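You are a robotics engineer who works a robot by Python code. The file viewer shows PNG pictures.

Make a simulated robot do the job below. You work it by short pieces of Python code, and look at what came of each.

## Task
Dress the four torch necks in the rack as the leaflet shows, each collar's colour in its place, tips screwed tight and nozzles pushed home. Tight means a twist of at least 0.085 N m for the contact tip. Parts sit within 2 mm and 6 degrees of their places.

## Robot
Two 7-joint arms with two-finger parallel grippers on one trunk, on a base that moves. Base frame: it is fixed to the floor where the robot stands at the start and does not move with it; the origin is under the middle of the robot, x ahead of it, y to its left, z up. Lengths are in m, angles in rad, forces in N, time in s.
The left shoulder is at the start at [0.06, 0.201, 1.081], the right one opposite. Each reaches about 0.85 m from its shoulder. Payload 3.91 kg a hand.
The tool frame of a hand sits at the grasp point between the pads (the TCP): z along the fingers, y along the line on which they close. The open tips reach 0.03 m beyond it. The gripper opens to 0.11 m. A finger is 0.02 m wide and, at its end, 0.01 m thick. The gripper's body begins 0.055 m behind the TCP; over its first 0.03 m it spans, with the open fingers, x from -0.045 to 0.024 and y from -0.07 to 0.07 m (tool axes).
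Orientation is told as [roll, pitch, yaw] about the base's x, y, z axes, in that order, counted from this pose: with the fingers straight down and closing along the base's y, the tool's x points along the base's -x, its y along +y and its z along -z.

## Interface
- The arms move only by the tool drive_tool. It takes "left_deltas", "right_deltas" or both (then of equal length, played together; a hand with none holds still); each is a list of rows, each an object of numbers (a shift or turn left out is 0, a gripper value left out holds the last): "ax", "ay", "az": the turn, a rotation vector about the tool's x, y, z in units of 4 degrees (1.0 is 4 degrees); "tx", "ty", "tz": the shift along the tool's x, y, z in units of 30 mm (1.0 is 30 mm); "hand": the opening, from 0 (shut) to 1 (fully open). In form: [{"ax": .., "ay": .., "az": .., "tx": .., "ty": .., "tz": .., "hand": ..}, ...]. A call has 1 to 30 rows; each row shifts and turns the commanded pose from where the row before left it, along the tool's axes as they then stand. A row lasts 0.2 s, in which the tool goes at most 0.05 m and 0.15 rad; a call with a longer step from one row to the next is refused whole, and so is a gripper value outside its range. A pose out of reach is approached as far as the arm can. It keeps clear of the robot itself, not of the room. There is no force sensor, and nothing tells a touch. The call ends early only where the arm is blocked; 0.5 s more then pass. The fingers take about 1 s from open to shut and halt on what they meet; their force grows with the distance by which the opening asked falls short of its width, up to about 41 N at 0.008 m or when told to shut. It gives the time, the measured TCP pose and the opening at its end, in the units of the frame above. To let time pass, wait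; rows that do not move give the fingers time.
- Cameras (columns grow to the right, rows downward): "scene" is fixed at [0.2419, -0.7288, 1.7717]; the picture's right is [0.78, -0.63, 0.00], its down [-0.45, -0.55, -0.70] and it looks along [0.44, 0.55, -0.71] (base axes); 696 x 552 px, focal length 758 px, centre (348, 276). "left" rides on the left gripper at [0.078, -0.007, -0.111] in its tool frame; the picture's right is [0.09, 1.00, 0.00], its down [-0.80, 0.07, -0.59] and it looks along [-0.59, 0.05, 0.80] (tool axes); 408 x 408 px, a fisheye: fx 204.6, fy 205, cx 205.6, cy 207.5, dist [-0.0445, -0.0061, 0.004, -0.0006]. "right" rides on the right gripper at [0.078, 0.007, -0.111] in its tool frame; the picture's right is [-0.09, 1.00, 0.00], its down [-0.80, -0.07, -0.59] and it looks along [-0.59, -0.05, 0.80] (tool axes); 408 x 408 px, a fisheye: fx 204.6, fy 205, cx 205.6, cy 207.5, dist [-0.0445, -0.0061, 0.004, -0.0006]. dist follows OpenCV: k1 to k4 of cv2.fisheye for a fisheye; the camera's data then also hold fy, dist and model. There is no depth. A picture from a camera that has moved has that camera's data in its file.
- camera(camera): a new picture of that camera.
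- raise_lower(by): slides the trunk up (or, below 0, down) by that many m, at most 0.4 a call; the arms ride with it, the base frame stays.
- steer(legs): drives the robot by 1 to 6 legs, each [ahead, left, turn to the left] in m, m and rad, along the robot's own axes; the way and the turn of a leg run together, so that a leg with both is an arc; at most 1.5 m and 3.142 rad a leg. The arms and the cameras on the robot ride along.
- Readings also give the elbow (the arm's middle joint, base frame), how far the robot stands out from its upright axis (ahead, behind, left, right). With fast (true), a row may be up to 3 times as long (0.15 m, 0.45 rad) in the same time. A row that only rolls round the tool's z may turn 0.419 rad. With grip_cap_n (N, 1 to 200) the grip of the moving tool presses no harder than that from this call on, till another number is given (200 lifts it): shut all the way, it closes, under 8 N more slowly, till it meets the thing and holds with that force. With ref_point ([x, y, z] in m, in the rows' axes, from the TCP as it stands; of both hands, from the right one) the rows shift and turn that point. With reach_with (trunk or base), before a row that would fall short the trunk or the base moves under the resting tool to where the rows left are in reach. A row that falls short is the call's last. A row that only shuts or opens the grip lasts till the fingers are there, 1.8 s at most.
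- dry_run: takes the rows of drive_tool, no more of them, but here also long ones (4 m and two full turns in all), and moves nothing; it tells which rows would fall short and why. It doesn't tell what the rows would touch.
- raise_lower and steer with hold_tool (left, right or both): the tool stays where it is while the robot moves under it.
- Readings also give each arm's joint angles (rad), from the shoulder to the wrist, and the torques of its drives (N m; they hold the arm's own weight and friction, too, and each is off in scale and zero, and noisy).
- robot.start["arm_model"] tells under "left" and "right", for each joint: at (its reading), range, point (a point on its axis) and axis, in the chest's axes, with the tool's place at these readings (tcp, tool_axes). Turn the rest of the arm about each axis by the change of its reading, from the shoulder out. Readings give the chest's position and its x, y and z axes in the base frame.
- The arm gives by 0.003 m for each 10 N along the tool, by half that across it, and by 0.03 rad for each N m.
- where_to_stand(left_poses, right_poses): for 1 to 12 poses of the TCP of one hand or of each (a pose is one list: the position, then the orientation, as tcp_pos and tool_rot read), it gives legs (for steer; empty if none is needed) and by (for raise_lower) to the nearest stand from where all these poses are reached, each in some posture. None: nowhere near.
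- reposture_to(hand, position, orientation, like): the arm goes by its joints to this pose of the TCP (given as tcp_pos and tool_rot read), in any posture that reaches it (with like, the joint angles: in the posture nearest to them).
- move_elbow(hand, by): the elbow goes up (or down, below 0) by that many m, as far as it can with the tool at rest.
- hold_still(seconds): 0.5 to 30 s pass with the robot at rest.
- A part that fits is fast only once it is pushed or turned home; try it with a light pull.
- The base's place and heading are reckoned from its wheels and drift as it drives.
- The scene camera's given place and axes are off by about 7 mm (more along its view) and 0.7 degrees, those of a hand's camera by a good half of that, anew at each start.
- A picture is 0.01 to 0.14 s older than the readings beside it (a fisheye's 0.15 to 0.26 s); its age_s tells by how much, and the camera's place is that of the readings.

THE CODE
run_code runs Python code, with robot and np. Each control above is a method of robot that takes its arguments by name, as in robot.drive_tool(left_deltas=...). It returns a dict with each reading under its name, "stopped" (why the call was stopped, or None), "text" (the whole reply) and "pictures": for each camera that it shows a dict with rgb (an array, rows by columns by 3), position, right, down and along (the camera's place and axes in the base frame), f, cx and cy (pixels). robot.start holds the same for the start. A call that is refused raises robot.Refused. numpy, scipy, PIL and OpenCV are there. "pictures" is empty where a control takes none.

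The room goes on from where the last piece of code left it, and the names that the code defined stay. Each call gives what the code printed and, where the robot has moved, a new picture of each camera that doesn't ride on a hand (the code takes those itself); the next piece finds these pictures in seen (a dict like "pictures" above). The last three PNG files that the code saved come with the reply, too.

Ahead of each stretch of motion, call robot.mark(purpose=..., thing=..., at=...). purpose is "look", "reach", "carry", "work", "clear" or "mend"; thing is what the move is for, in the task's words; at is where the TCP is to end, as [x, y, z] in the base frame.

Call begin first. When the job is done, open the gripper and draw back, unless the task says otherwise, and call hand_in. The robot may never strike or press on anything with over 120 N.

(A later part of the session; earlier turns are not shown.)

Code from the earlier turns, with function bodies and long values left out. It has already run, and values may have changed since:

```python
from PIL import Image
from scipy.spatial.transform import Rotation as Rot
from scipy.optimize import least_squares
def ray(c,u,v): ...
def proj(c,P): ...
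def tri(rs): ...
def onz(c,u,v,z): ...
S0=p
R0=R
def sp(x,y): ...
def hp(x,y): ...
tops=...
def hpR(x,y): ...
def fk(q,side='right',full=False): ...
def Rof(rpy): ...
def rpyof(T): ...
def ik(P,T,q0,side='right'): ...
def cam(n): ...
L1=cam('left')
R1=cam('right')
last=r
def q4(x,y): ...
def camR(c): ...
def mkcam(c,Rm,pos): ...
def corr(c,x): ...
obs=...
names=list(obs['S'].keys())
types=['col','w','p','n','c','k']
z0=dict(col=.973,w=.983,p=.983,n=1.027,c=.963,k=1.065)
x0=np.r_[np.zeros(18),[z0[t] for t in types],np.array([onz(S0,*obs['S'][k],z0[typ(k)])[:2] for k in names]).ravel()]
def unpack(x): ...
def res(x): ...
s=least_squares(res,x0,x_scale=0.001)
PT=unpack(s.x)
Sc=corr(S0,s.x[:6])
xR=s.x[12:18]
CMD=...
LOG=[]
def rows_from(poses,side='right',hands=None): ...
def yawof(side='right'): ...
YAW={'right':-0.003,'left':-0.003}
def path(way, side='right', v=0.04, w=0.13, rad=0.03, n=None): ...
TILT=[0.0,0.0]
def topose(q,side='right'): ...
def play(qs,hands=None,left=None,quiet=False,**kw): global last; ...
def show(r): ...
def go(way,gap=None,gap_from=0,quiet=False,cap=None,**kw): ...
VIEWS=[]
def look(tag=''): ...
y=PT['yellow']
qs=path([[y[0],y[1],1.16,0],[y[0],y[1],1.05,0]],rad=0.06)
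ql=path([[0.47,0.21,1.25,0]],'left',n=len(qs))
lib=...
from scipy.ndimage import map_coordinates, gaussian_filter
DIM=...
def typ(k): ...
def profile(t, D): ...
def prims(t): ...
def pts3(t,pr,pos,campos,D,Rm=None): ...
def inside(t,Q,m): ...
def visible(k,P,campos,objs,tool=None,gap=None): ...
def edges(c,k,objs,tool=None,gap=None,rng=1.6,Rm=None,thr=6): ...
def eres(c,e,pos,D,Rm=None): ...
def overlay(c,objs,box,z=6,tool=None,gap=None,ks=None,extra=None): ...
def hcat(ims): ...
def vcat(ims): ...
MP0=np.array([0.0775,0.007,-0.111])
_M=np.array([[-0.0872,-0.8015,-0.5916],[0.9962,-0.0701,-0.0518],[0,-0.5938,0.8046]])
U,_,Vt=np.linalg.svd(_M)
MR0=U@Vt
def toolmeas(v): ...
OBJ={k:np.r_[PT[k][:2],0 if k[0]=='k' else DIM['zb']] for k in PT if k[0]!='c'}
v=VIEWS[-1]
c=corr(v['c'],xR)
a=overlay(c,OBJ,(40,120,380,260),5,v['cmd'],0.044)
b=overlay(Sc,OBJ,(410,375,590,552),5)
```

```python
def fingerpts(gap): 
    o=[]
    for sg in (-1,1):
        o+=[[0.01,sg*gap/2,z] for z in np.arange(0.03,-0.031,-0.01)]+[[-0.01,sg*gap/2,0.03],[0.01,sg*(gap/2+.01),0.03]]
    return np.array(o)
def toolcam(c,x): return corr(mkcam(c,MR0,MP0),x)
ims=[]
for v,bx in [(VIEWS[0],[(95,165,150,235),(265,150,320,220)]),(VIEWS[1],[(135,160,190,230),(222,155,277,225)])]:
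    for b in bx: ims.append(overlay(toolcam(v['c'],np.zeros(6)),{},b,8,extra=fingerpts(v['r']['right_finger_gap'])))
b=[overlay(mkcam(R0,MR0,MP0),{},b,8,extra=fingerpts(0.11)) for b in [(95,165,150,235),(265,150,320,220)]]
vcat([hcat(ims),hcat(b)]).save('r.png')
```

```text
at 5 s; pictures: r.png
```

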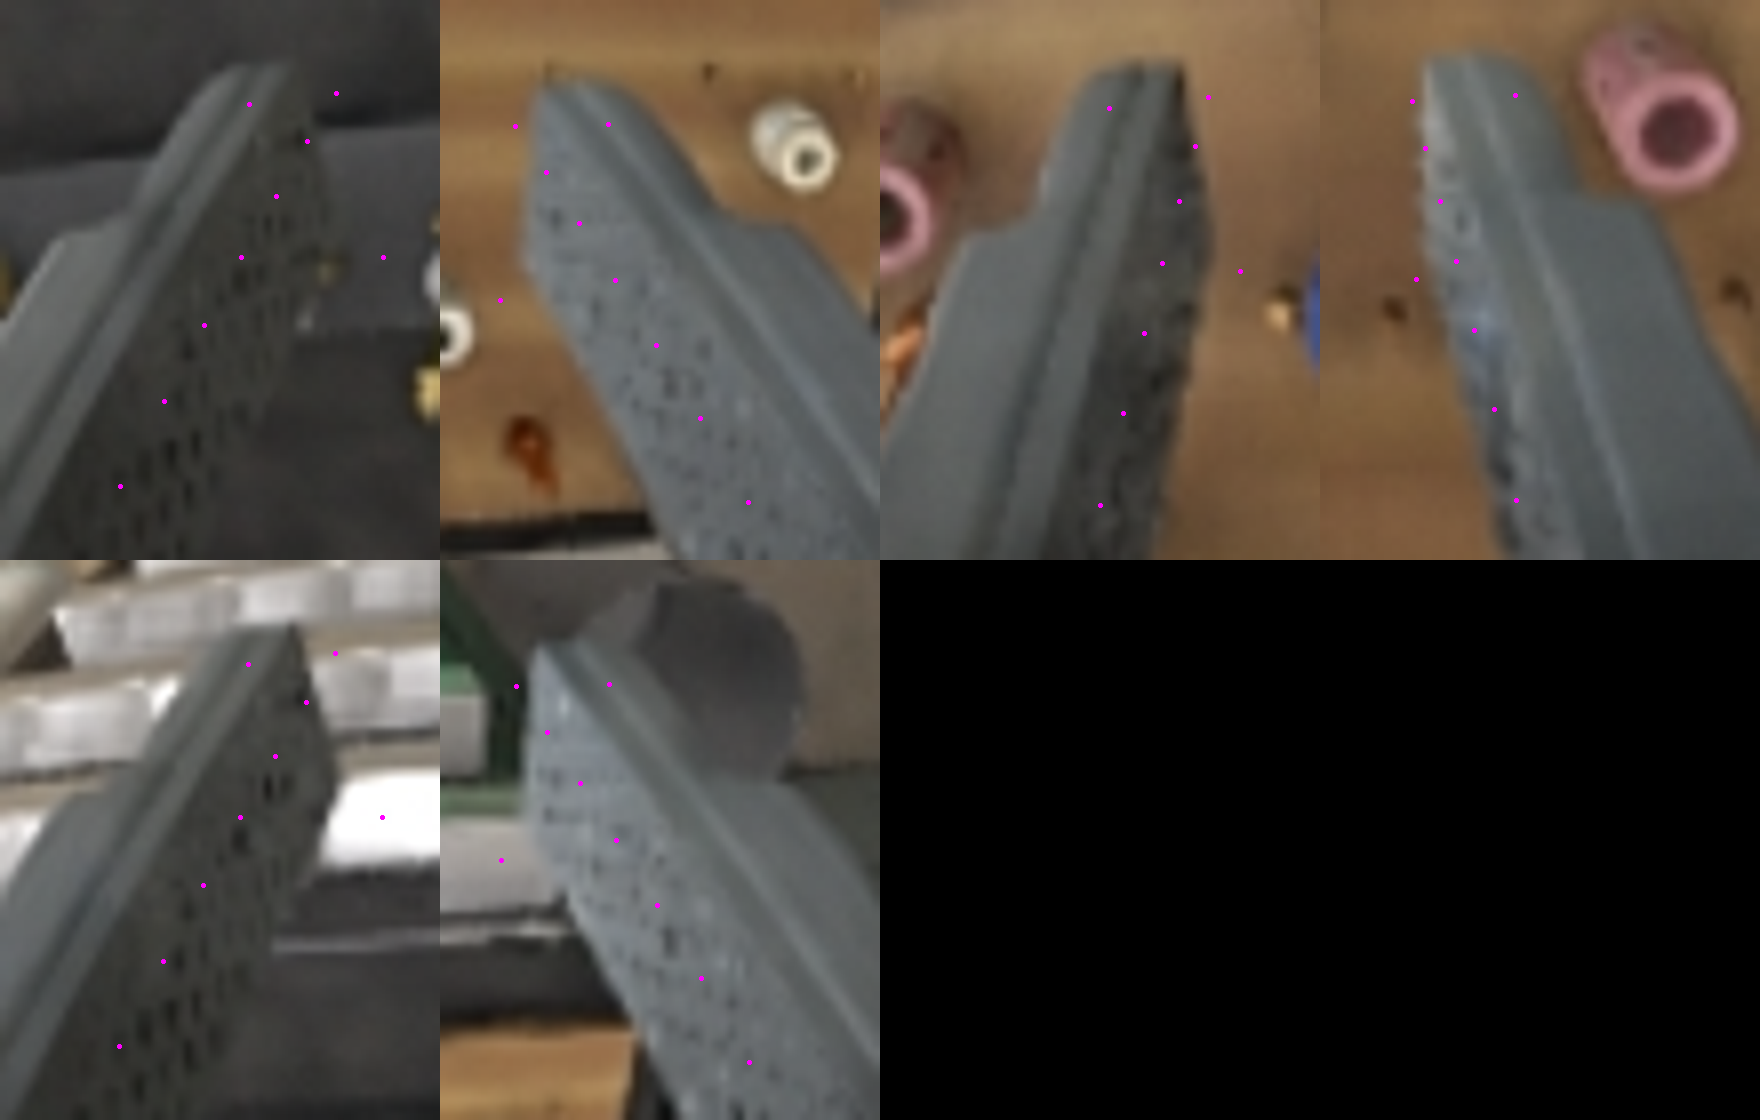

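```python
lib2=r'''
from scipy.sparse import lil_matrix
FOBS=[(0.1098,-1,1,131.5,172.6),(0.1098,-1,-1,137.1,192.6),(0.1098,1,1,276.4,160.5),(0.1098,1,-1,274.6,182.3),
      (0.0443,-1,1,172.3,167.5),(0.0443,-1,-1,176.3,189.5),(0.0443,1,1,234.5,162.0),(0.0443,1,-1,234.5,184.9)]
def fused(v):
    ms=toolmeas(v); P=0.42*ms[0][0]+0.38*ms[1][0]+0.2*ms[2][0]
    T=Rot.from_matrix([m[1] for m in ms]).mean().as_matrix(); return P,T
def viewcam(v,mount,dx=None):
    P,T=v['f']; dx=v.get('dx',np.zeros(6)) if dx is None else dx
    P=P+dx[:3]; T=Rot.from_rotvec(dx[3:]).as_matrix()@T
    return corr(mkcam(v['c'],T@MR0,P+T@MP0),mount),(P,T)
CAL=dict(S=np.zeros(6),R=np.zeros(6),L=np.zeros(6),F=np.zeros(3))
def BA(views,dims,free,useS=True,verbose=True):
    # views carry 'E' (edge sets) and 'pts' (name -> uv of the top centre)
    nv=len(views); i0=21; i1=i0+len(dims); i2=i1+2*len(free)
    x0=np.r_[CAL['S'],CAL['R'],CAL['L'],CAL['F'],[DIM[d] for d in dims],np.array([OBJ[k][:2] for k in free]).ravel(),np.array([v.get('dx',np.zeros(6)) for v in views]).ravel()]
    def un(x):
        D=dict(DIM); D.update(zip(dims,x[i0:i1])); O={k:p_.copy() for k,p_ in OBJ.items()}
        for i,k in enumerate(free): O[k][:2]=x[i1+2*i:i1+2*i+2]
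        for k in O: O[k][2]=0 if k[0]=='k' else D['zb']
        return D,O
    def top(k,D,O): return O[k]+[0,0,{'col':D['colH'],'w':D['wH'],'p':D['pH'],'n':D['nH'],'t':D['tH'],'k':D['kt']-.001}[typ(k)]]
    def rob(r): return r/np.sqrt(1+(r/1.5)**2)**0.5
    def block(c,v,D,O):
        o=[rob(eres(c,e,O[e['k']],D)/0.35)*0.5 for e in v.get('E',[])]
        if v.get('pts'): ks=list(v['pts']); o.append(rob(((proj(c,[top(k,D,O) for k in ks])-np.array([v['pts'][k] for k in ks]))/0.6).ravel()))
        return np.concatenate(o) if o else np.zeros(0)
    def blocks(x,only=None):
        D,O=un(x); out=[]
        for i,v in enumerate(views):
            if only is not None and i!=only: continue
            dx=x[i2+6*i:i2+6*i+6]; c,_=viewcam(v,x[6:12],dx)
            out.append(np.r_[block(c,v,D,O),dx/np.r_[[0.0006]*3,[0.0013]*3]])
        if only is not None: return out[0]
        tc=corr(mkcam(R0,MR0,MP0),x[6:12]); F=x[18:21]
        fp=np.array([[sx*(0.01+F[1]),sy*(g/2+F[0]),0.03+F[2]] for g,sy,sx,_,_ in FOBS])
        out.append(np.r_[block(corr(S0,x[:6]),VS,D,O),block(corr(L1,x[12:18]),VL,D,O),((proj(tc,fp)-np.array([f[3:] for f in FOBS]))/0.5).ravel(),F/[.001,.001,.001],
             x[:18]/np.r_[[.005,.005,.008],[.008]*3,[.003,.003,.005],[.005]*3,[.003,.003,.005],[.005]*3],(x[i0:i1]-x0[i0:i1])/0.005])
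        return out
    def f(x): return np.concatenate(blocks(x))
    def J(x):
        b=blocks(x); r0=np.concatenate(b); off=np.r_[0,np.cumsum([len(q) for q in b])]; Jm=np.zeros((len(r0),len(x))); h=1e-6
        for j in range(i2):
            y=x.copy();y[j]+=h;Jm[:,j]=(f(y)-r0)/h
        for i in range(nv):
            for j in range(i2+6*i,i2+6*i+6):
                y=x.copy();y[j]+=h;Jm[off[i]:off[i+1],j]=(blocks(y,i)-b[i])/h
        return r0,Jm
    x=x0.copy()
    for it in range(4):
        r0,Jm=J(x); Hs=Jm.T@Jm+np.eye(len(x))*1e3; x=x-np.linalg.solve(Hs,Jm.T@r0)
    sd=np.sqrt(np.diag(np.linalg.inv(Hs)))
    CAL.update(S=x[:6],R=x[6:12],L=x[12:18],F=x[18:21]); D,O=un(x); DIM.update(D); OBJ.update(O)
    for i,v in enumerate(views): v['dx']=x[i2+6*i:i2+6*i+6]
    if verbose:
        print('rms',np.sqrt(np.mean(f(x)**2)).round(3),'R',(x[6:12]*1e3).round(1),'sd',(sd[6:12]*1e3).round(1),'S',(x[:6]*1e3).round(1),'F',(x[18:21]*1e3).round(1))
        print('cam in tool',(MP0+MR0@x[6:9]).round(4),{d:(round(DIM[d]*1e3,1),round(s_*1e3,1)) for d,s_ in zip(dims,sd[i0:i1])})
        print('dx',[(v['dx']*1e3).round(1).tolist() for v in views[-6:]])
def getE(v,ks=None,rng=1.4):
    c,tool=viewcam(v,CAL['R']); objs={k:OBJ[k] for k in v['present']}
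    E=[edges(c,k,objs,tool,v['r']['right_finger_gap'],rng) for k in (objs if ks is None else ks) if k in objs and typ(k) not in 't' and np.linalg.norm(OBJ[k]+[0,0,1.03*(k[0]=='k')]-c['position'])<v.get('far',0.3) and k not in v.get('skip',[])]
    v['E']=[e for e in E if e is not None]
'''
exec(lib2)
def z5(x,y): return (40+(x+.5)/5-.5,60+(y+.5)/5-.5)
VS=dict(pts={k:u for k,u in obs['S'].items() if k[0]!='c'}); VL=dict(pts={k:u for k,u in obs['L'].items() if k[0]!='c'})
VIEWS[0]['pts']={k:u for k,u in obs['R'].items() if k[0]!='c'}
VIEWS[1]['pts']={k:z5(*u) for k,u in dict(yellow=(819,483),blue=(800,704),red=(1435,579),green=(1578,666),w4=(423,472),p4=(472,634),p2=(1133,556),w2=(1260,727),w1=(1655,520),p1=(1474,779),k1=(73,984)).items()}
for v in VIEWS: v['f']=fused(v); v['present']=list(OBJ)
VIEWS[0]['far']=0.6
free=[k for k in OBJ if k[0]!='t']
BA(VIEWS,['zb','wH','pH','nH','kt'],free)
DIM['fz']=DIM['kt']-0.054; DIM['kz']=DIM['kt']-0.009
for it in range(3):
    for v in VIEWS: getE(v)
    Sc=corr(S0,CAL['S']); VS['E']=[e for e in [edges(Sc,k,OBJ,rng=1.4) for k in free] if e is not None]
    BA(VIEWS,['zb','wH','pH','nH','kt','colH','colR','hole','wR','wr','pR','phole','nR','nr','fz','fR','kR','kr'],free,verbose=it==2)
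for k in free: print(k,OBJ[k].round(4),end='; ')
v=VIEWS[-1]; c,tool=viewcam(v,CAL['R']); Sc=corr(S0,CAL['S'])
vcat([overlay(c,OBJ,(40,120,380,260),5,tool,0.044),hcat([overlay(Sc,OBJ,(420,375,590,552),5),overlay(Sc,OBJ,(290,260,460,430),5)])]).save('r.png')
```

```text
rms 0.475 R [-0.6  2.9  6.6 -0.1  9.4  3.7] sd [0.5 0.7 1.3 3.2 3.  2.3] S [ 2.9 -0.1  2.2  0.8  0.1  0.1] F [ 0.9 -0.4 -0.6]
cam in tool [ 0.0713  0.0059 -0.1074] {'zb': (np.float64(966.2), np.float64(2.0)), 'wH': (np.float64(18.5), np.float64(1.1)), 'pH': (np.float64(18.9), np.float64(1.1)), 'nH': (np.float64(63.4), np.float64(1.3)), 'kt': (np.float64(1062.7), np.float64(1.7))}
dx [[-0.3, 0.6, 0.1, 0.8, 0.1, 0.4], [0.3, -0.4, 0.1, -0.2, -0.1, -0.3]]
rms 0.352 R [-0.8  3.3  6.8  2.8 10.4  4.6] sd [0.3 0.7 1.2 2.4 2.  2. ] S [ 8.3  2.   8.4  2.1 -5.1  4.4] F [ 0.8 -0.4 -0.5]
cam in tool [ 0.0709  0.0056 -0.1075] {'zb': (np.float64(967.7), np.float64(1.6)), 'wH': (np.float64(17.2), np.float64(0.3)), 'pH': (np.float64(17.1), np.float64(0.3)), 'nH': (np.float64(62.3), np.float64(0.4)), 'kt': (np.float64(1062.9), np.float64(1.4)), 'colH': (np.float64(8.5), np.float64(0.2)), 'colR': (np.float64(12.3), np.float64(0.1)), 'hole': (np.float64(4.7), np.float64(0.1)), 'wR': (np.float64(11.2), np.float64(0.1)), 'wr': (np.float64(9.3), np.float64(0.1)), 'pR': (np.float64(7.9), np.float64(0.1)), 'phole': (np.float64(4.7), np.float64(0.1)), 'nR': (np.float64(11.9), np.float64(0.1)), 'nr': (np.float64(8.1), np.float64(0.1)), 'fz': (np.float64(1008.2), np.float64(1.5)), 'fR': (np.float64(11.8), np.float64(0.1)), 'kR': (np.float64(4.3), np.float64(0.1)), 'kr': (np.float64(2.3), np.float64(0.1))}
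dx [[-0.3, 0.6, 0.2, 0.8, 0.4, 0.6], [0.4, -0.4, -0.0, 0.1, -0.1, -0.6]]
green [ 0.6725 -0.0365  0.9677]; red [ 0.6453 -0.0957  0.9677]; blue [ 0.6672 -0.2449  0.9677]; yellow [ 0.6167 -0.2359  0.9677]; w1 [ 0.6238 -0.0311  0.9677]; w2 [ 0.6763 -0.1422  0.9677]; w3 [ 0.6781 -0.1856  0.9677]; w4 [ 0.6006 -0.3102  0.9677]; p1 [ 0.7007 -0.0719  0.9677]; p2 [ 0.6327 -0.176   0.9677]; p3 [ 0.6992 -0.2924  0.9677]; p4 [ 0.6374 -0.3092  0.9677]; n1 [ 0.7327 -0.061   0.9677]; n2 [ 0.7319 -0.1611  0.9677]; n3 [ 0.7309 -0.2613  0.9677]; n4 [ 0.7304 -0.3111  0.9677]; k1 [ 0.6599 -0.3908  0.    ]; k2 [ 0.6594 -0.4508  0.    ]; k3 [ 0.6586 -0.5108  0.    ]; k4 [ 0.6582 -0.5708  0.    ];
at 5 s; pictures: r.png
```

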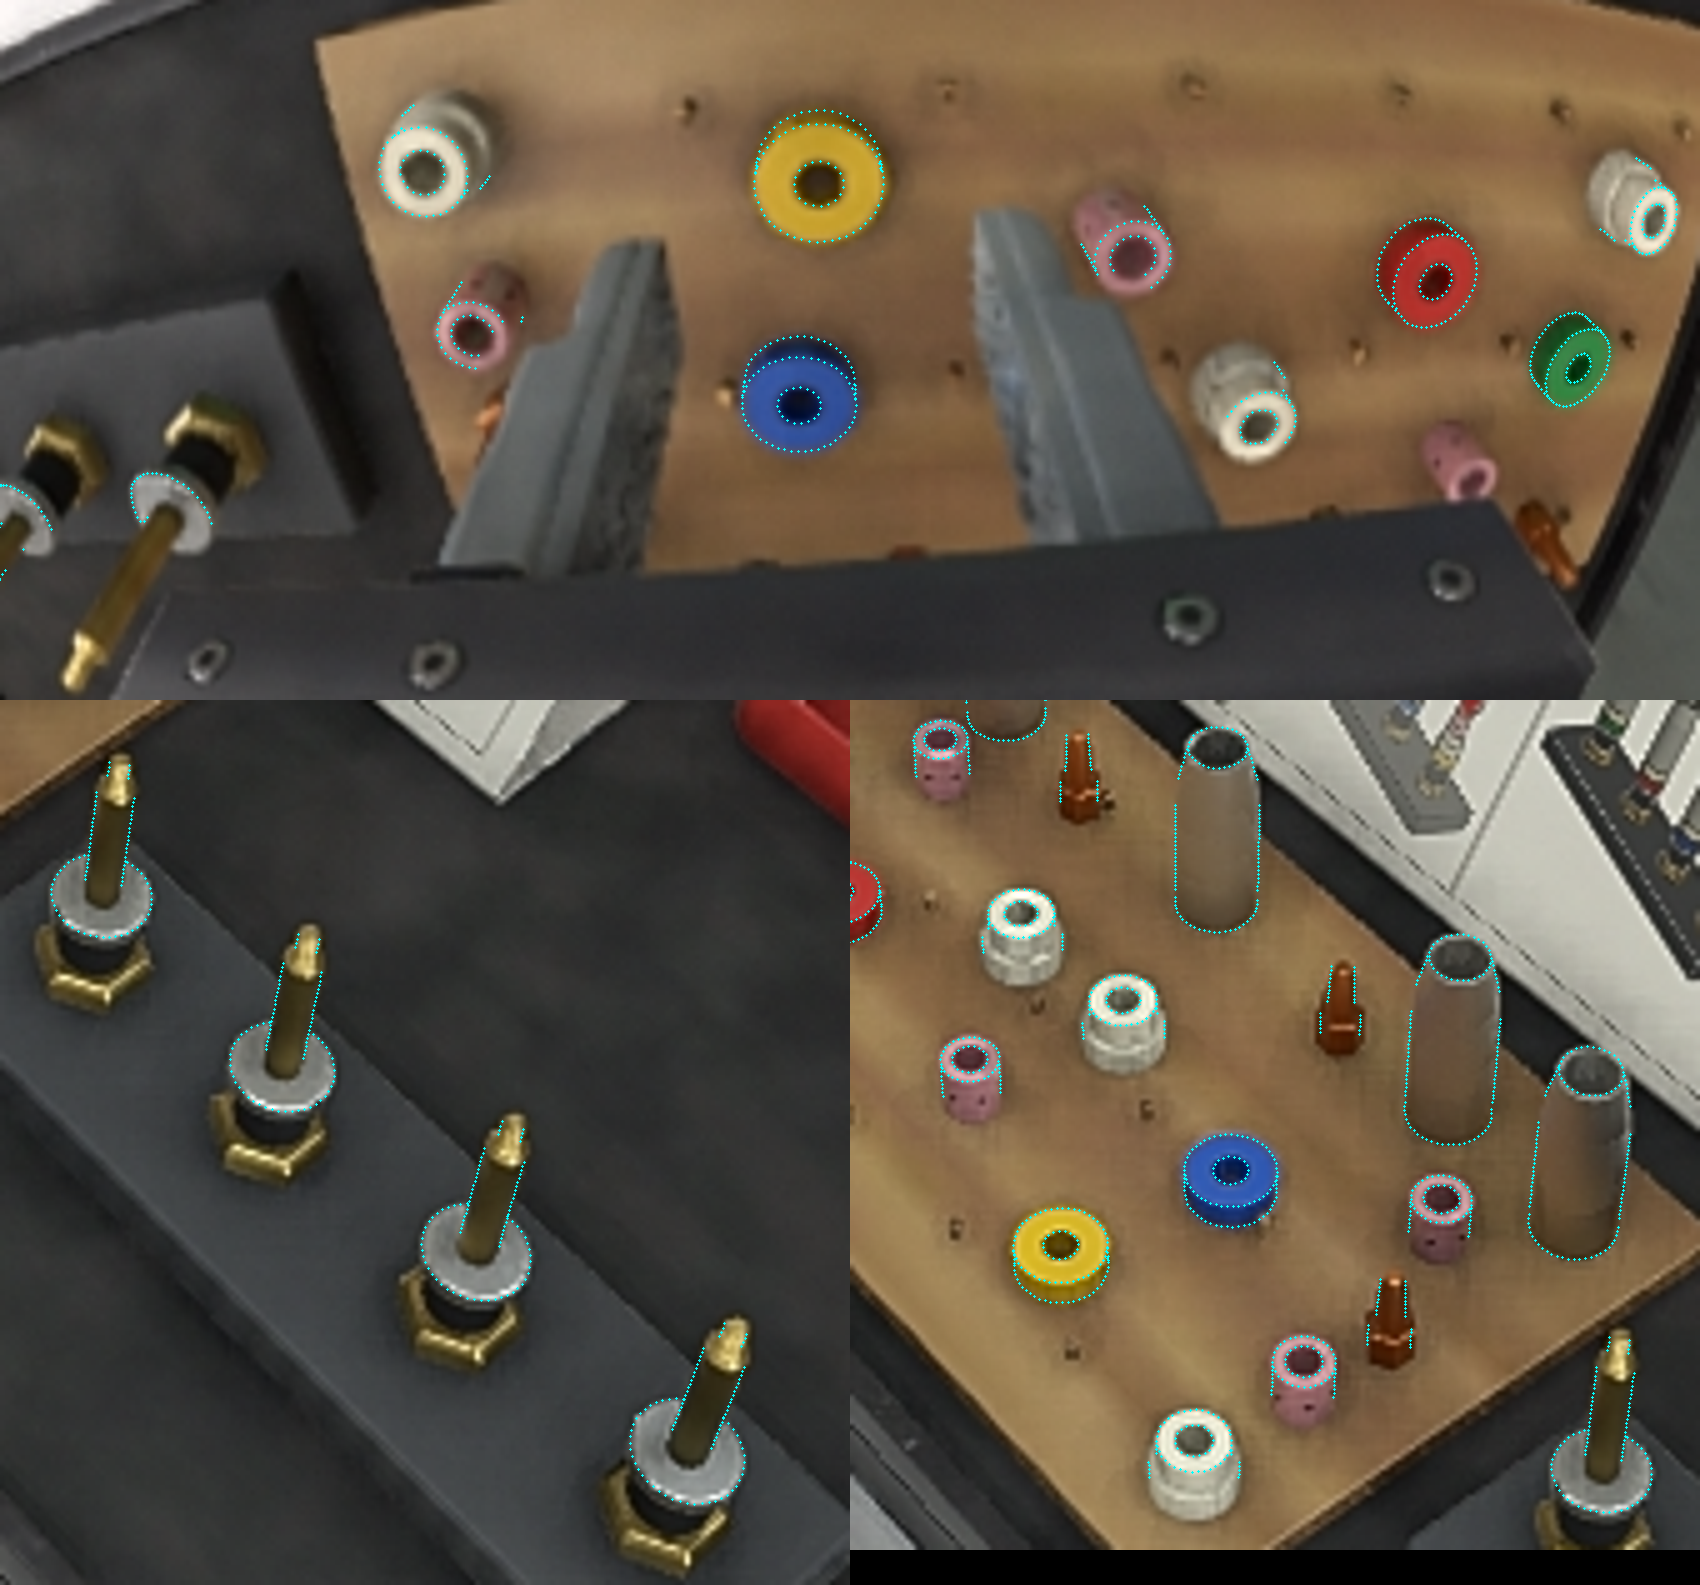

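```python
PRESENT=list(OBJ)
def track(v,ks=None,its=3):
    # refine the pose of this view against the known things
    for it in range(its):
        getE(v,ks,rng=2.2 if it==0 else 1.3)
        def f(dx):
            c,_=viewcam(v,CAL['R'],dx); o=[eres(c,e,OBJ[e['k']],DIM)/0.35 for e in v['E']]
            o=np.concatenate(o) if o else np.zeros(0); o=0.5*o/(1+(o/1.5)**2)**0.25
            return np.r_[o,dx/np.r_[[0.0006]*3,[0.0013]*3]]
        v['dx']=least_squares(f,v.get('dx',np.zeros(6)),x_scale=1e-3).x
    return viewcam(v,CAL['R'])
def look(tag='',ks=None,skip=[]):
    c=cam('right'); v=dict(c=c,r=last,cmd=(CMD['right'][0].copy(),CMD['right'][1].copy()),yaw=YAW['right'],tag=tag,present=list(PRESENT),skip=list(skip)); v['f']=fused(v); VIEWS.append(v)
    c,tool=track(v,ks); v['off']=tool[0]-v['cmd'][0]
    print(tag,'actual-cmd',(v['off']*1e3).round(1),'dx',(v['dx']*1e3).round(1),'rpy',rpyof(tool[1]).round(4),[e['k'] for e in v['E']])
    return v
def pic(v,box=(130,130,280,240),z=6,objs=None,extra=None):
    c,tool=viewcam(v,CAL['R']); o={k:OBJ[k] for k in v['present']}; o.update(objs or {})
    return overlay(c,o,box,z,tool,v['r']['right_finger_gap'],extra=extra)
v=VIEWS[-1]; off=viewcam(v,CAL['R'])[1][0]-v['cmd'][0]; print(off)
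g=np.r_[OBJ['yellow'][:2],DIM['zb']+0.0315]
robot.mark(purpose='reach',thing='yellow collar',at=g.tolist())
go([np.r_[g-off,0]],v=0.025,gap=0.038)
v=look('at yellow')
BA(VIEWS,['zb','wH','pH','kt','colH','fz'],free)
print('tool',viewcam(v,CAL['R'])[1][0].round(4),OBJ['yellow'].round(4))
pic(v,(60,100,340,240),5).save('r.png')
```

```text
[-0.00099693  0.00050173  0.00108585]
t 5.8 cmd [ 0.6177 -0.2364  0.9981] 0.0 err mm [-0.9  1.2  1.2] rot [0.0, 0.008, -0.002] gap 0.0383 q [-0.237, 0.483, -0.021, 1.78, -0.394, 1.0, 0.454] tau [-3.92, -11.15, 1.03, -4.74, 0.06, -0.02, 0.07] chest z 1.0805
at yellow actual-cmd [-1.5 -0.1  2.2] dx [-0.3 -0.7  1.2  1.2 -0.5 -0.4] rpy [ 0.0011  0.0057 -0.003 ] ['green', 'red', 'blue', 'yellow', 'w1', 'w4', 'p2', 'p4', 'k2']
rms 0.346 R [-0.9  3.4  6.7  2.8 11.3  4.9] sd [0.3 0.6 1.2 2.1 1.8 1.9] S [ 8.3  1.6  8.4  1.7 -5.3  4.4] F [ 0.9 -0.4 -0.6]
cam in tool [ 0.071   0.0055 -0.1076] {'zb': (np.float64(967.3), np.float64(1.3)), 'wH': (np.float64(17.3), np.float64(0.3)), 'pH': (np.float64(17.3), np.float64(0.3)), 'kt': (np.float64(1062.5), np.float64(1.3)), 'colH': (np.float64(8.6), np.float64(0.2)), 'fz': (np.float64(1007.8), np.float64(1.3))}
dx [[-0.3, 0.7, -0.1, 0.6, 0.5, 0.8], [0.5, -0.1, -0.4, -0.3, -0.0, -0.4], [-0.2, -0.4, 0.7, 0.6, -0.3, -0.3]]
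tool [ 0.6163 -0.2362  0.9998] [ 0.6167 -0.2356  0.9673]
at 6 s; pictures: scene, r.png
```

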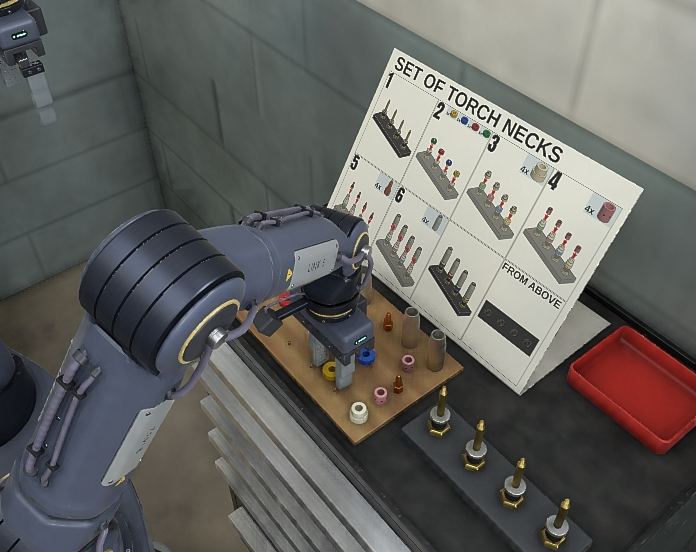

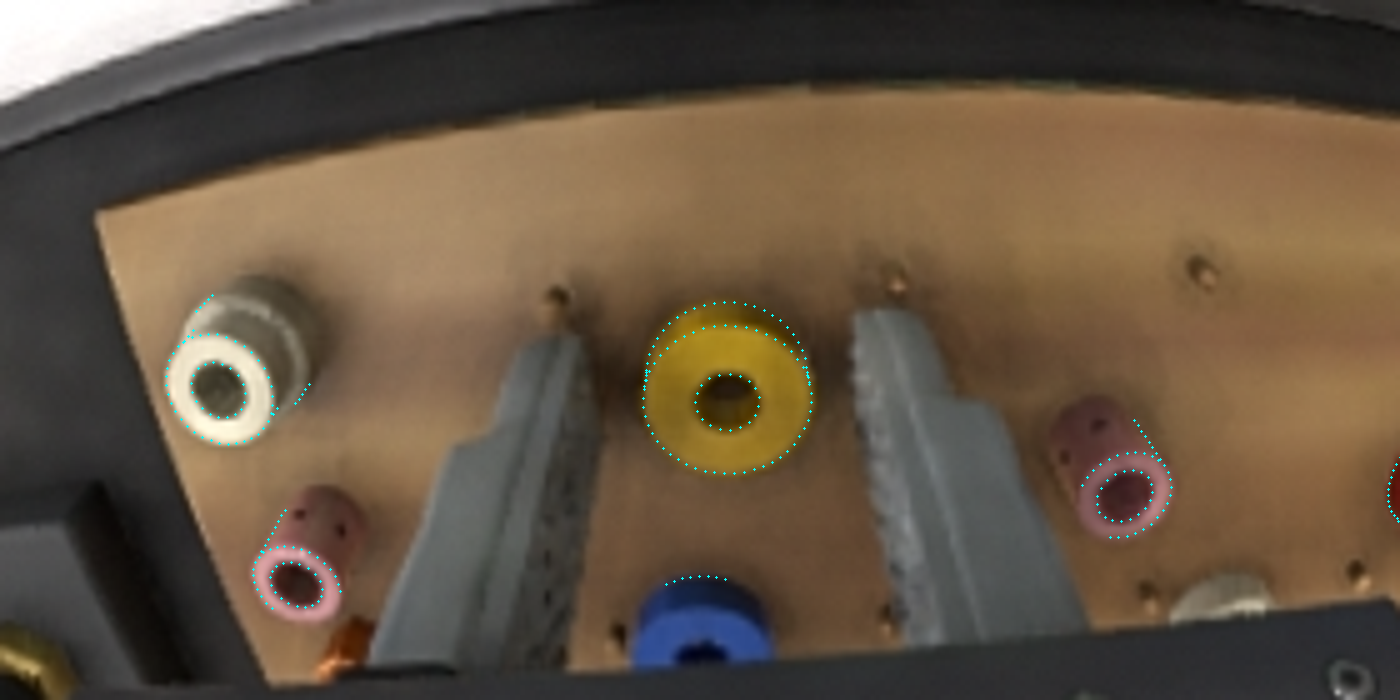

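```python
HELD={}
def heldfit(v,k,freez=False):
    c,(P,T)=viewcam(v,CAL['R']); h=HELD['p'].copy(); Rm=T@HELD['R']; gap=v['r']['right_finger_gap']
    for it in range(3):
        e=edges(c,k,{k:P+T@h},(P,T),gap,rng=2.2 if it==0 else 1.3,Rm=Rm)
        def f(x):
            o=eres(c,e,P+T@x,DIM,Rm)/0.35; o=0.5*o/(1+(o/1.5)**2)**0.25
            return np.r_[o,(x[2]-HELD['p'][2])/(0.005 if freez else 1e-5)]
        s=least_squares(f,h,x_scale=1e-3); h=s.x
    print('held in tool mm',(h*1e3).round(2),'n',len(e['w']),'rms',np.sqrt(np.mean(s.fun**2)).round(2))
    return h
def grip(k,cap,dz=0.0):
    q=np.r_[CMD['right'][0]+[0,0,dz],YAW['right']]
    play([q,q],[0.0,0.0],grip_cap_n=cap,quiet=True) if dz else None
    return robot_close(cap)
def robot_close(cap,gap=0.0):
    global last
    r=robot.drive_tool(right_deltas=[dict(hand=gap/0.11)],grip_cap_n=cap); last=r; show(r); return r
robot.mark(purpose='reach',thing='yellow collar',at=(g-[0,0,0.0005]).tolist())
q=np.r_[CMD['right'][0]+[0.0003,0.0004,-0.001],0]
play([q,q],[None,0.0],grip_cap_n=20)
v=look('gripped yellow',skip=['yellow'])
c,(P,T)=viewcam(v,CAL['R']); HELD.update(p=T.T@(OBJ['yellow']-P),R=T.T); print(HELD['p'])
HELD['p']=heldfit(v,'yellow')
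```

```text
t 7.1 cmd [ 0.618  -0.236   0.9971] 0.0 err mm [-1.9  0.2  1.1] rot [0.0, 0.002, -0.003] gap 0.0237 q [-0.239, 0.485, -0.023, 1.784, -0.398, 0.991, 0.457] tau [-4.35, -10.55, 1.05, -4.33, 0.12, -0.02, 0.07] chest z 1.0805
gripped yellow actual-cmd [-1.3  0.2  0.1] dx [ 0.2  0.5 -1.  -0.6 -0.6 -0.8] rpy [-0.0008  0.001  -0.0033] ['green', 'red', 'w1', 'w4', 'p2', 'p4', 'k2']
[-5.03492069e-05  2.62580267e-04  2.99801423e-02]
held in tool mm [ 0.19 -0.03 29.98] n 68 rms 0.27
at 7 s; pictures: scene
```

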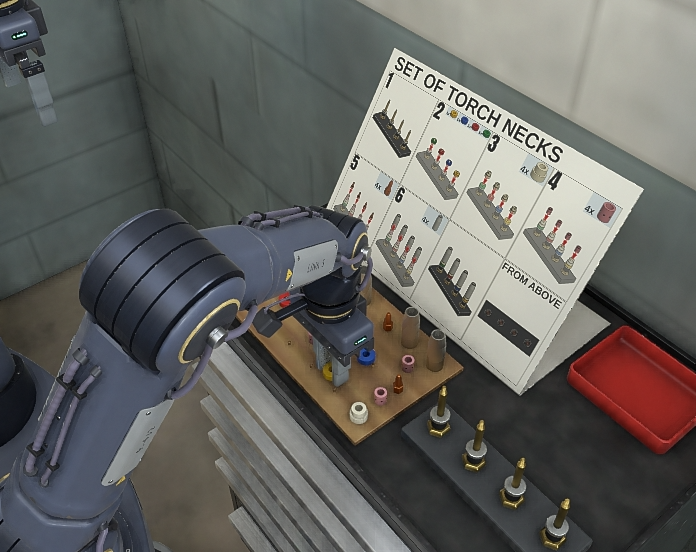

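```python
PRESENT.remove('yellow')
k=OBJ['k4']; off=np.array([-0.0013,0.0002,0.001]); P0=CMD['right'][0]
hov=np.array([k[0],k[1],1.103])
robot.mark(purpose='carry',thing='yellow collar',at=[k[0],k[1],1.039])
go([[P0[0],P0[1],1.075,0],[0.645,-0.37,1.122,0],[k[0]-off[0],k[1]-off[1],1.122,0],np.r_[hov-off,0]],v=0.045,rad=0.04)
v=look('over k4')
h=heldfit(v,'yellow'); c,(P,T)=viewcam(v,CAL['R'])
print('part',(P+T@h).round(4),'neck',OBJ['k4'].round(4))
pic(v,(100,90,340,240),6,{'yellow':P+T@h}).save('r.png')
```

```text
t 10.5 cmd [ 0.6597 -0.5708  1.102 ] 0.0 err mm [-0.9  1.8  0.3] rot [0.0, 0.002, -0.003] gap 0.0237 q [0.321, 0.49, -0.164, 1.044, -0.237, 1.457, -0.454] tau [-3.79, -14.33, 0.33, -6.24, 0.14, 0.1, -0.03] chest z 1.0813
over k4 actual-cmd [-0.9  1.  -1. ] dx [ 0.5 -0.1 -1.7 -1.  -0.1 -1. ] rpy [-0.0009  0.0012 -0.003 ] ['k1', 'k2', 'k3', 'k4']
held in tool mm [ 0.2   0.03 29.98] n 66 rms 0.32
part [ 0.6586 -0.5698  1.071 ] neck [ 0.6584 -0.5706  0.    ]
at 11 s; pictures: scene, r.png
```

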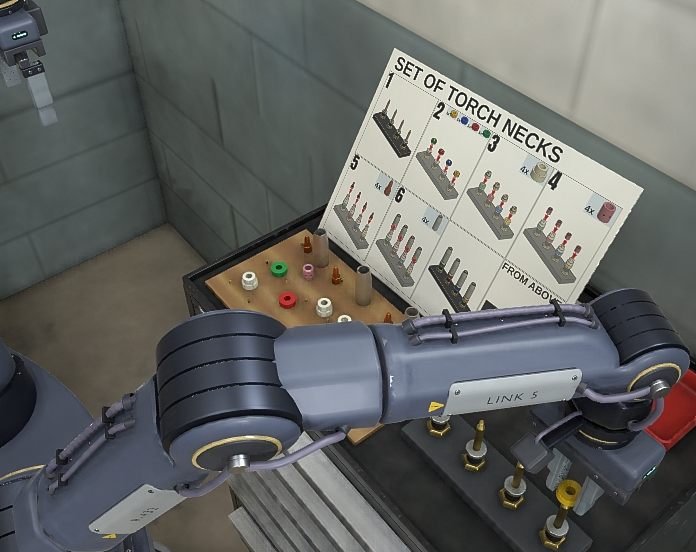

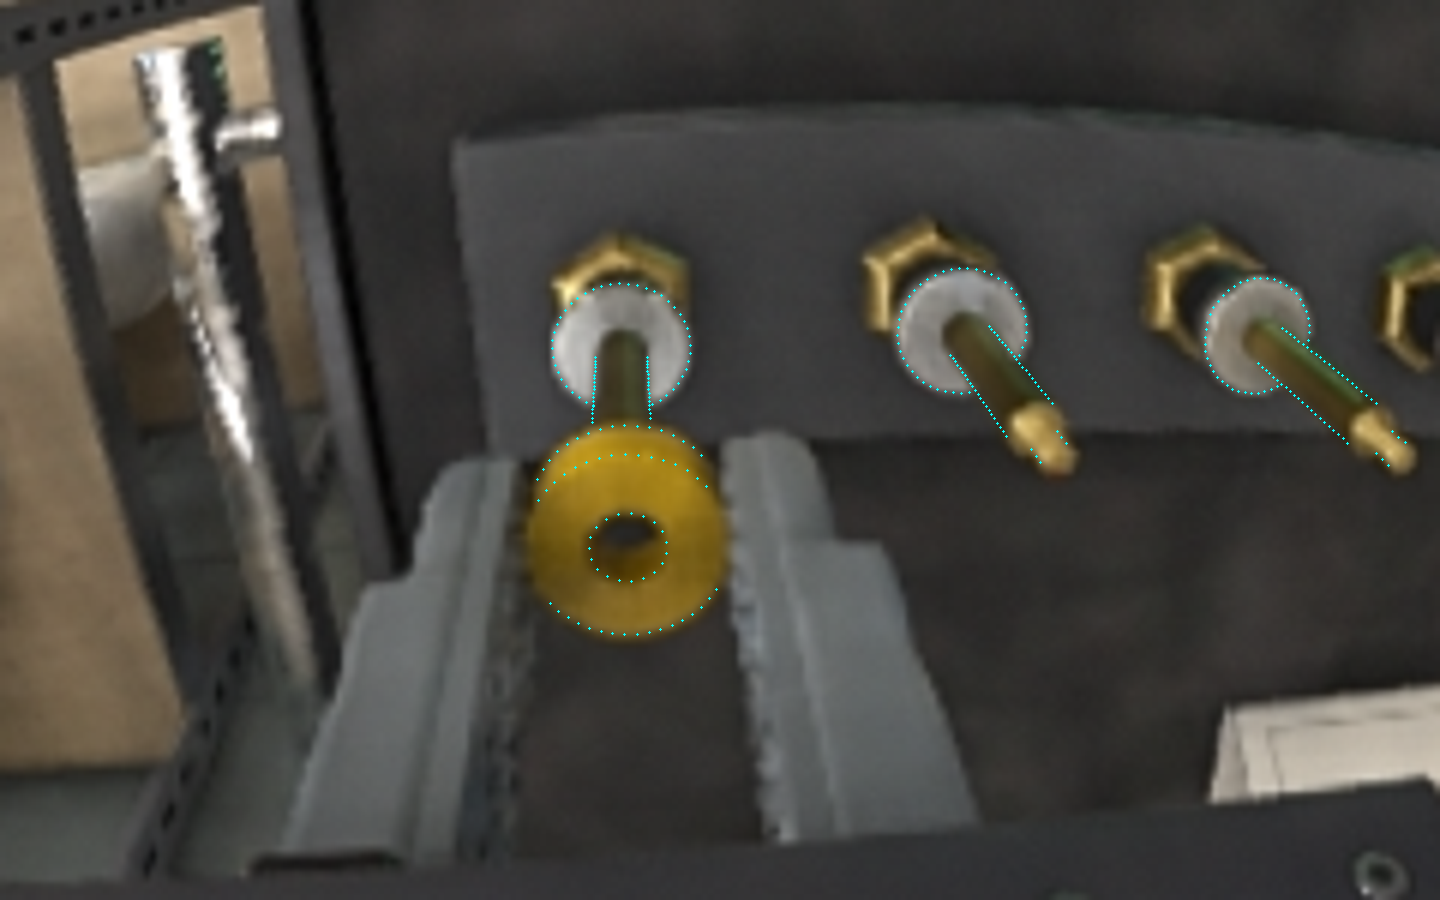

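```python
def refit(views=None,dims=['zb','kt','fz','kR','kr','fR'],fr=None):
    views=VIEWS if views is None else views
    BA(views,dims,free if fr is None else fr)
refit(); getE(v); refit()
print({k:OBJ[k][:2].round(4) for k in ['k1','k2','k3','k4']})
h=heldfit(v,'yellow'); c,(P,T)=viewcam(v,CAL['R']); part=P+T@h
print('part',part.round(4),'part-neck',((part-OBJ['k4'])[:2]*1e3).round(2))
Sc=corr(seen['scene'],CAL['S'])
def scenepic(objs,ctr,z=10,w=30,hh=40,img=None):
    Sc=corr(cam('scene') if img is None else img,CAL['S']); u,vv=proj(Sc,ctr)[0]
    return overlay(Sc,objs,(u-w,vv-hh,u+w,vv+hh),z)
hcat([scenepic({'yellow':part,'k4':OBJ['k4']},part-[0,0,0.02]),pic(v,(170,125,290,205),10,{'yellow':part})]).save('r.png')
```

```text
rms 0.343 R [-0.7  3.1  6.9  1.7  9.9  4.8] sd [0.2 0.6 1.2 1.7 1.3 1.4] S [ 7.1  0.1  8.3  0.3 -4.   4.2] F [ 0.8 -0.4 -0.5]
cam in tool [ 0.071   0.0057 -0.1073] {'zb': (np.float64(967.7), np.float64(1.3)), 'kt': (np.float64(1063.1), np.float64(1.3)), 'fz': (np.float64(1008.4), np.float64(1.3)), 'kR': (np.float64(4.3), np.float64(0.1)), 'kr': (np.float64(2.2), np.float64(0.1)), 'fR': (np.float64(11.9), np.float64(0.1))}
dx [[-0.4, 0.8, 0.1, 0.8, 0.6, 1.0], [0.4, -0.3, 0.1, -0.1, 0.1, -0.1], [-0.2, -0.6, 1.3, 1.0, -0.1, 0.0], [0.1, 0.3, -0.4, -0.3, -0.4, -0.5], [0.2, -0.1, -0.9, -0.6, 0.0, -0.5]]
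rms 0.344 R [-0.7  3.1  6.8  1.7  9.9  4.8] sd [0.2 0.6 1.2 1.7 1.3 1.4] S [ 7.   0.   8.2  0.3 -3.9  4.2] F [ 0.8 -0.4 -0.5]
cam in tool [ 0.071   0.0057 -0.1074] {'zb': (np.float64(967.8), np.float64(1.3)), 'kt': (np.float64(1063.2), np.float64(1.3)), 'fz': (np.float64(1008.5), np.float64(1.3)), 'kR': (np.float64(4.3), np.float64(0.1)), 'kr': (np.float64(2.2), np.float64(0.1)), 'fR': (np.float64(11.9), np.float64(0.1))}
dx [[-0.4, 0.8, 0.1, 0.8, 0.6, 1.0], [0.4, -0.3, 0.1, -0.1, 0.1, -0.1], [-0.2, -0.6, 1.3, 1.0, -0.1, 0.0], [0.1, 0.3, -0.4, -0.3, -0.4, -0.5], [0.2, -0.1, -0.9, -0.6, 0.0, -0.5]]
{'k1': array([ 0.6599, -0.3906]), 'k2': array([ 0.6595, -0.4506]), 'k3': array([ 0.6588, -0.5106]), 'k4': array([ 0.6583, -0.5707])}
held in tool mm [ 0.23  0.06 29.98] n 68 rms 0.31
part [ 0.6583 -0.5698  1.0718] part-neck [-0.01  0.89]
at 11 s; pictures: r.png
```

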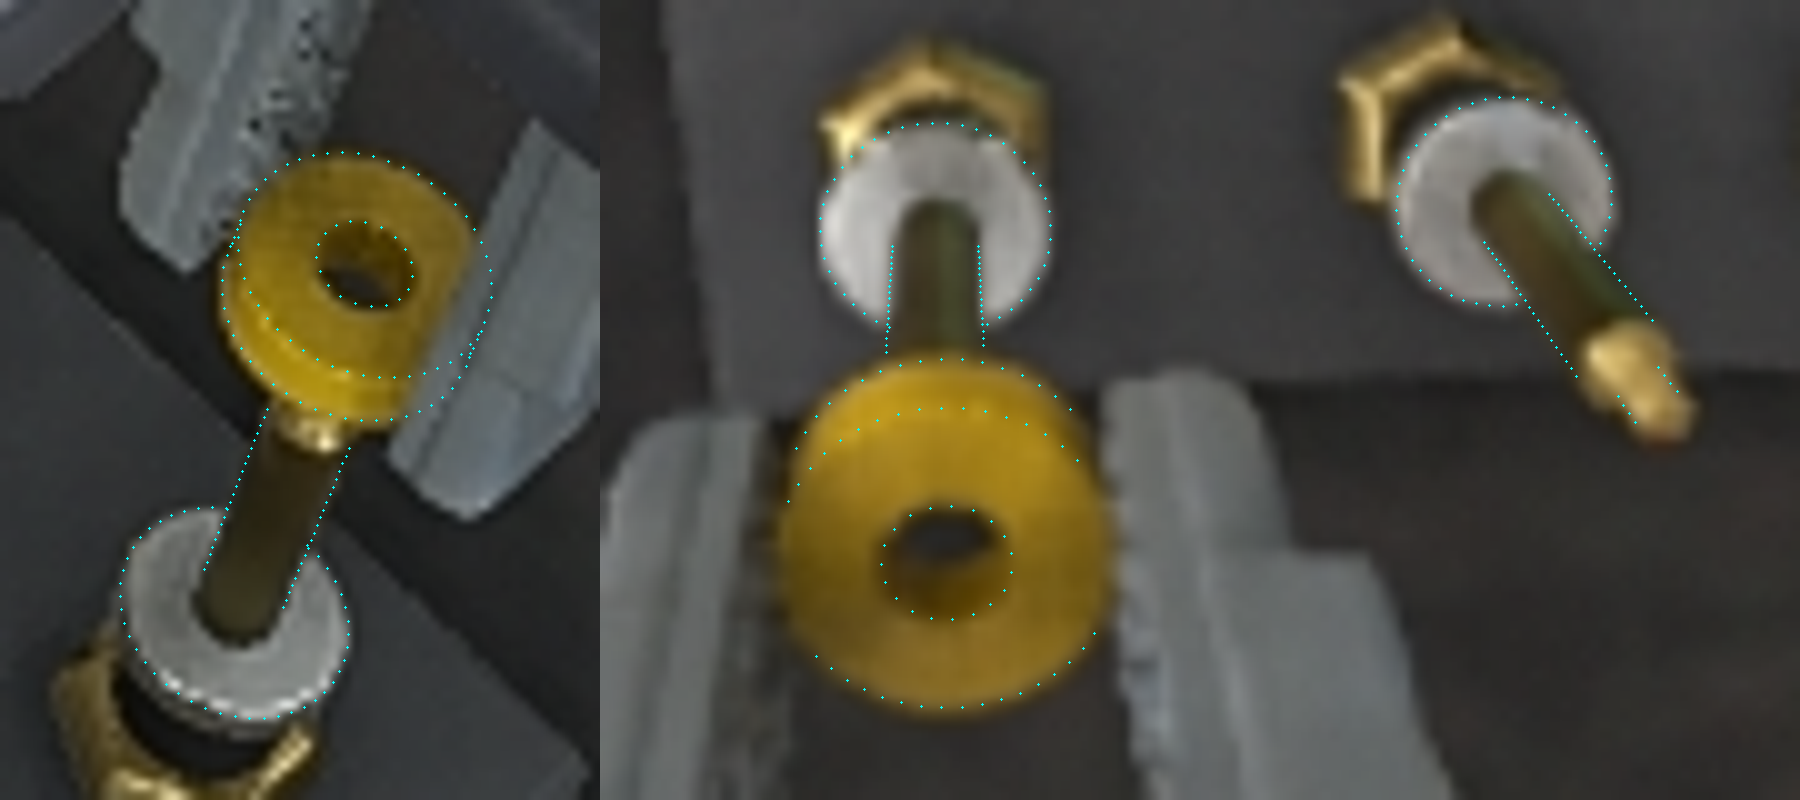

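```python
d=(OBJ['k4']-part)[:2]; P0=CMD['right'][0].copy()
go([[P0[0]+d[0],P0[1]+d[1],P0[2]-0.006,0],[P0[0]+d[0],P0[1]+d[1],P0[2]-0.026,0]],v=0.006,rad=0.002)
v=look('on k4',skip=['k4'])
h=heldfit(v,'yellow'); c,(P,T)=viewcam(v,CAL['R']); part=P+T@h
print('part',part.round(4),'part-neck',((part-OBJ['k4'])[:2]*1e3).round(2))
hcat([scenepic({'yellow':part,'k4':OBJ['k4']},part-[0,0,0.01],z=7),pic(v,(170,135,260,215),7,{'yellow':part})]).save('r.png')
```

```text
t 12.4 cmd [ 0.6597 -0.5717  1.076 ] 0.0 err mm [-1.5  0.5  1.6] rot [0.002, 0.002, -0.003] gap 0.0237 q [0.339, 0.503, -0.168, 1.103, -0.232, 1.384, -0.456] tau [-3.66, -15.61, 0.06, -5.96, -0.22, 0.03, 0.01] chest z 1.0813
on k4 actual-cmd [-1.8  0.3  0.7] dx [ 0.5 -0.1 -0.9 -0.8 -0.1 -0.6] rpy [ 0.0007  0.0017 -0.0031] ['k1', 'k2', 'k3']
held in tool mm [ 0.2   0.13 29.98] n 67 rms 0.36
part [ 0.6577 -0.5713  1.0468] part-neck [-0.59 -0.61]
at 12 s; pictures: scene, r.png
```

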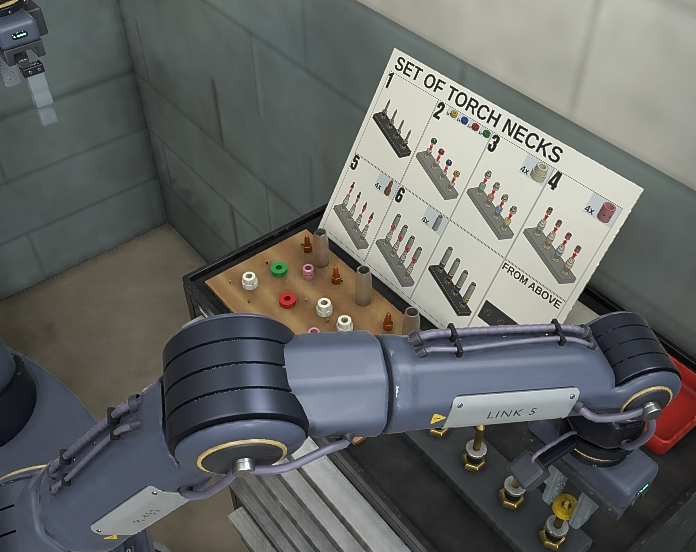

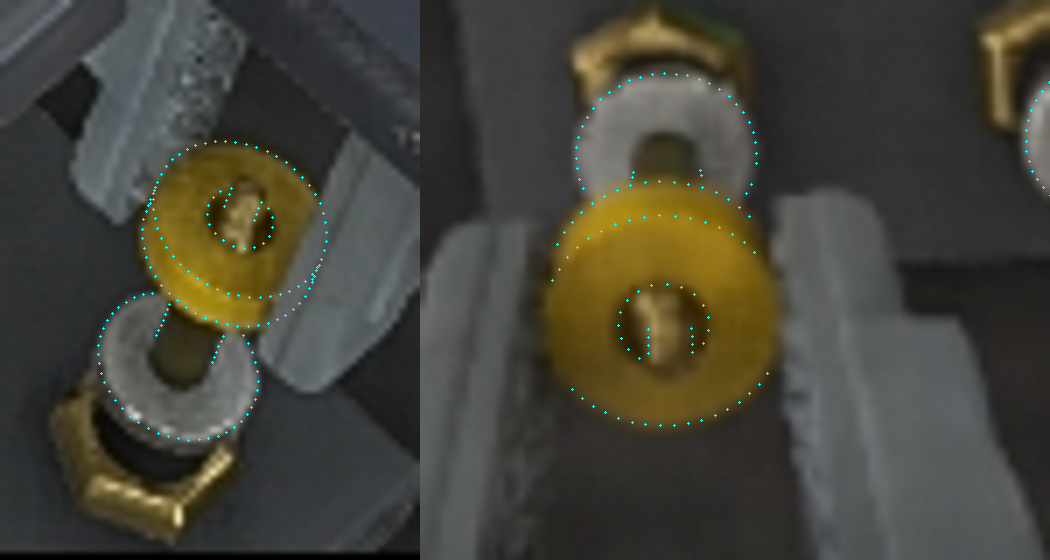

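```python
P0=CMD['right'][0].copy()
go([[P0[0]+0.0004,P0[1]+0.0004,P0[2]-(part[2]-DIM['fz']),0]],v=0.013)
v=look('seated k4',skip=['k4'])
h=heldfit(v,'yellow'); c,(P,T)=viewcam(v,CAL['R']); part=P+T@h
print('part',part.round(4),'part-neck',((part-OBJ['k4'])[:2]*1e3).round(2))
hcat([scenepic({'yellow':part,'k4':OBJ['k4']},part+[0,0,0.02],z=7),pic(v,(160,150,250,240),7,{'yellow':part})]).save('r.png')
```

```text
t 13.5 cmd [ 0.6601 -0.5713  1.0378] 0.0 err mm [-2.6  2.   3.6] rot [0.0, 0.002, -0.003] gap 0.0237 q [0.358, 0.529, -0.171, 1.173, -0.23, 1.283, -0.45] tau [-3.17, -13.09, 0.45, -5.01, 0.02, -0.04, -0.04] chest z 1.0814
seated k4 actual-cmd [-2.3  0.   3.4] dx [ 0.4 -0.4  0.3  0.5 -0.  -0.4] rpy [ 0.      0.0012 -0.004 ] ['k1', 'k2', 'k3']
held in tool mm [2.000e-01 2.000e-02 2.998e+01] n 53 rms 0.32
part [ 0.6576 -0.5713  1.0112] part-neck [-0.67 -0.6 ]
at 14 s; pictures: scene, r.png
```

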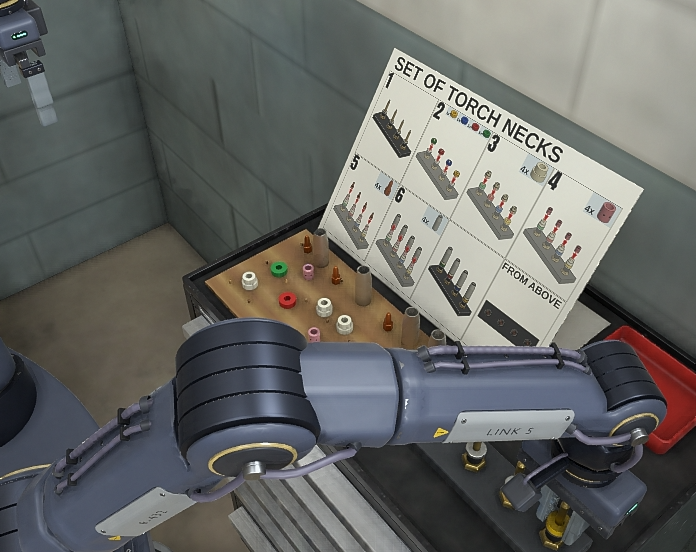

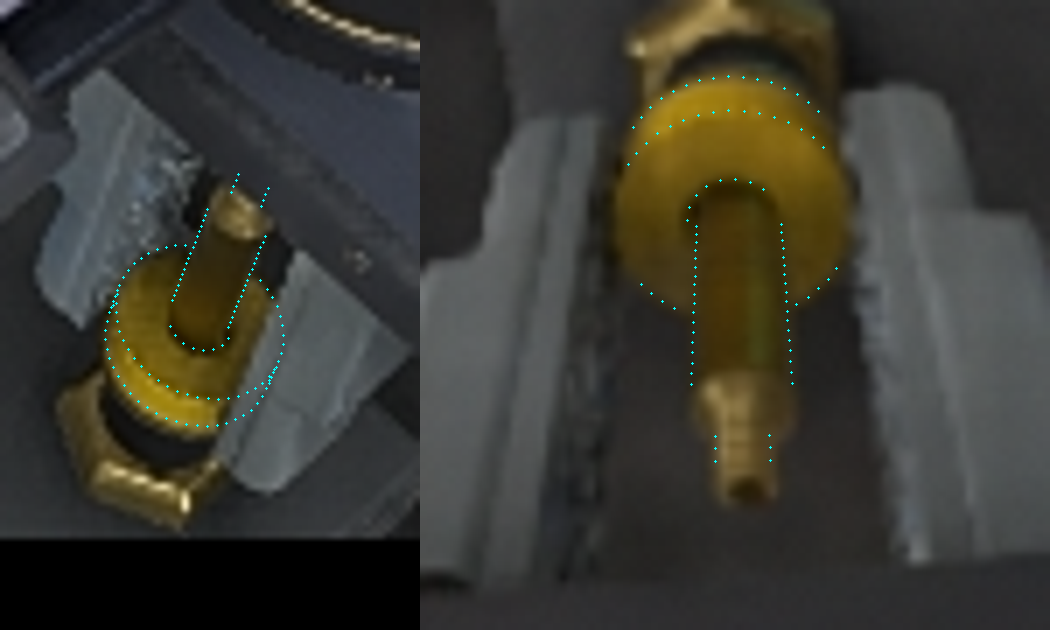

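```python
import time
for i in range(3):
    c_=cam('right'); T2=camR(c_)@MR0.T; print(((c_['position']-T2@MP0-CMD['right'][0])*1e3).round(1), np.abs(c_['rgb'].astype(float)-v['c']['rgb']).mean().round(2))
print([((P_-CMD['right'][0])*1e3).round(1) for P_,_ in toolmeas(v)])
S_=np.mean([cam('scene')['rgb'] for i in range(4)],0).astype(np.uint8)
a=Image.fromarray(S_).crop((530,490,590,552)).resize((720,744),Image.BICUBIC)
b=Image.fromarray(S0['rgb']).crop((530,490,590,552)).resize((720,744),Image.BICUBIC)
hcat([a,b]).save('r.png')
```

```text
[-1.7 -1.2  2.2] 1.65
[-1.7 -1.2  2.2] 0.9
[-1.7 -1.2  2.2] 2.2
[array([-2.6,  2. ,  3.6]), array([-1.7, -1.2,  2.2]), array([-4.5,  0.1,  3.8])]
at 14 s; pictures: r.png
```

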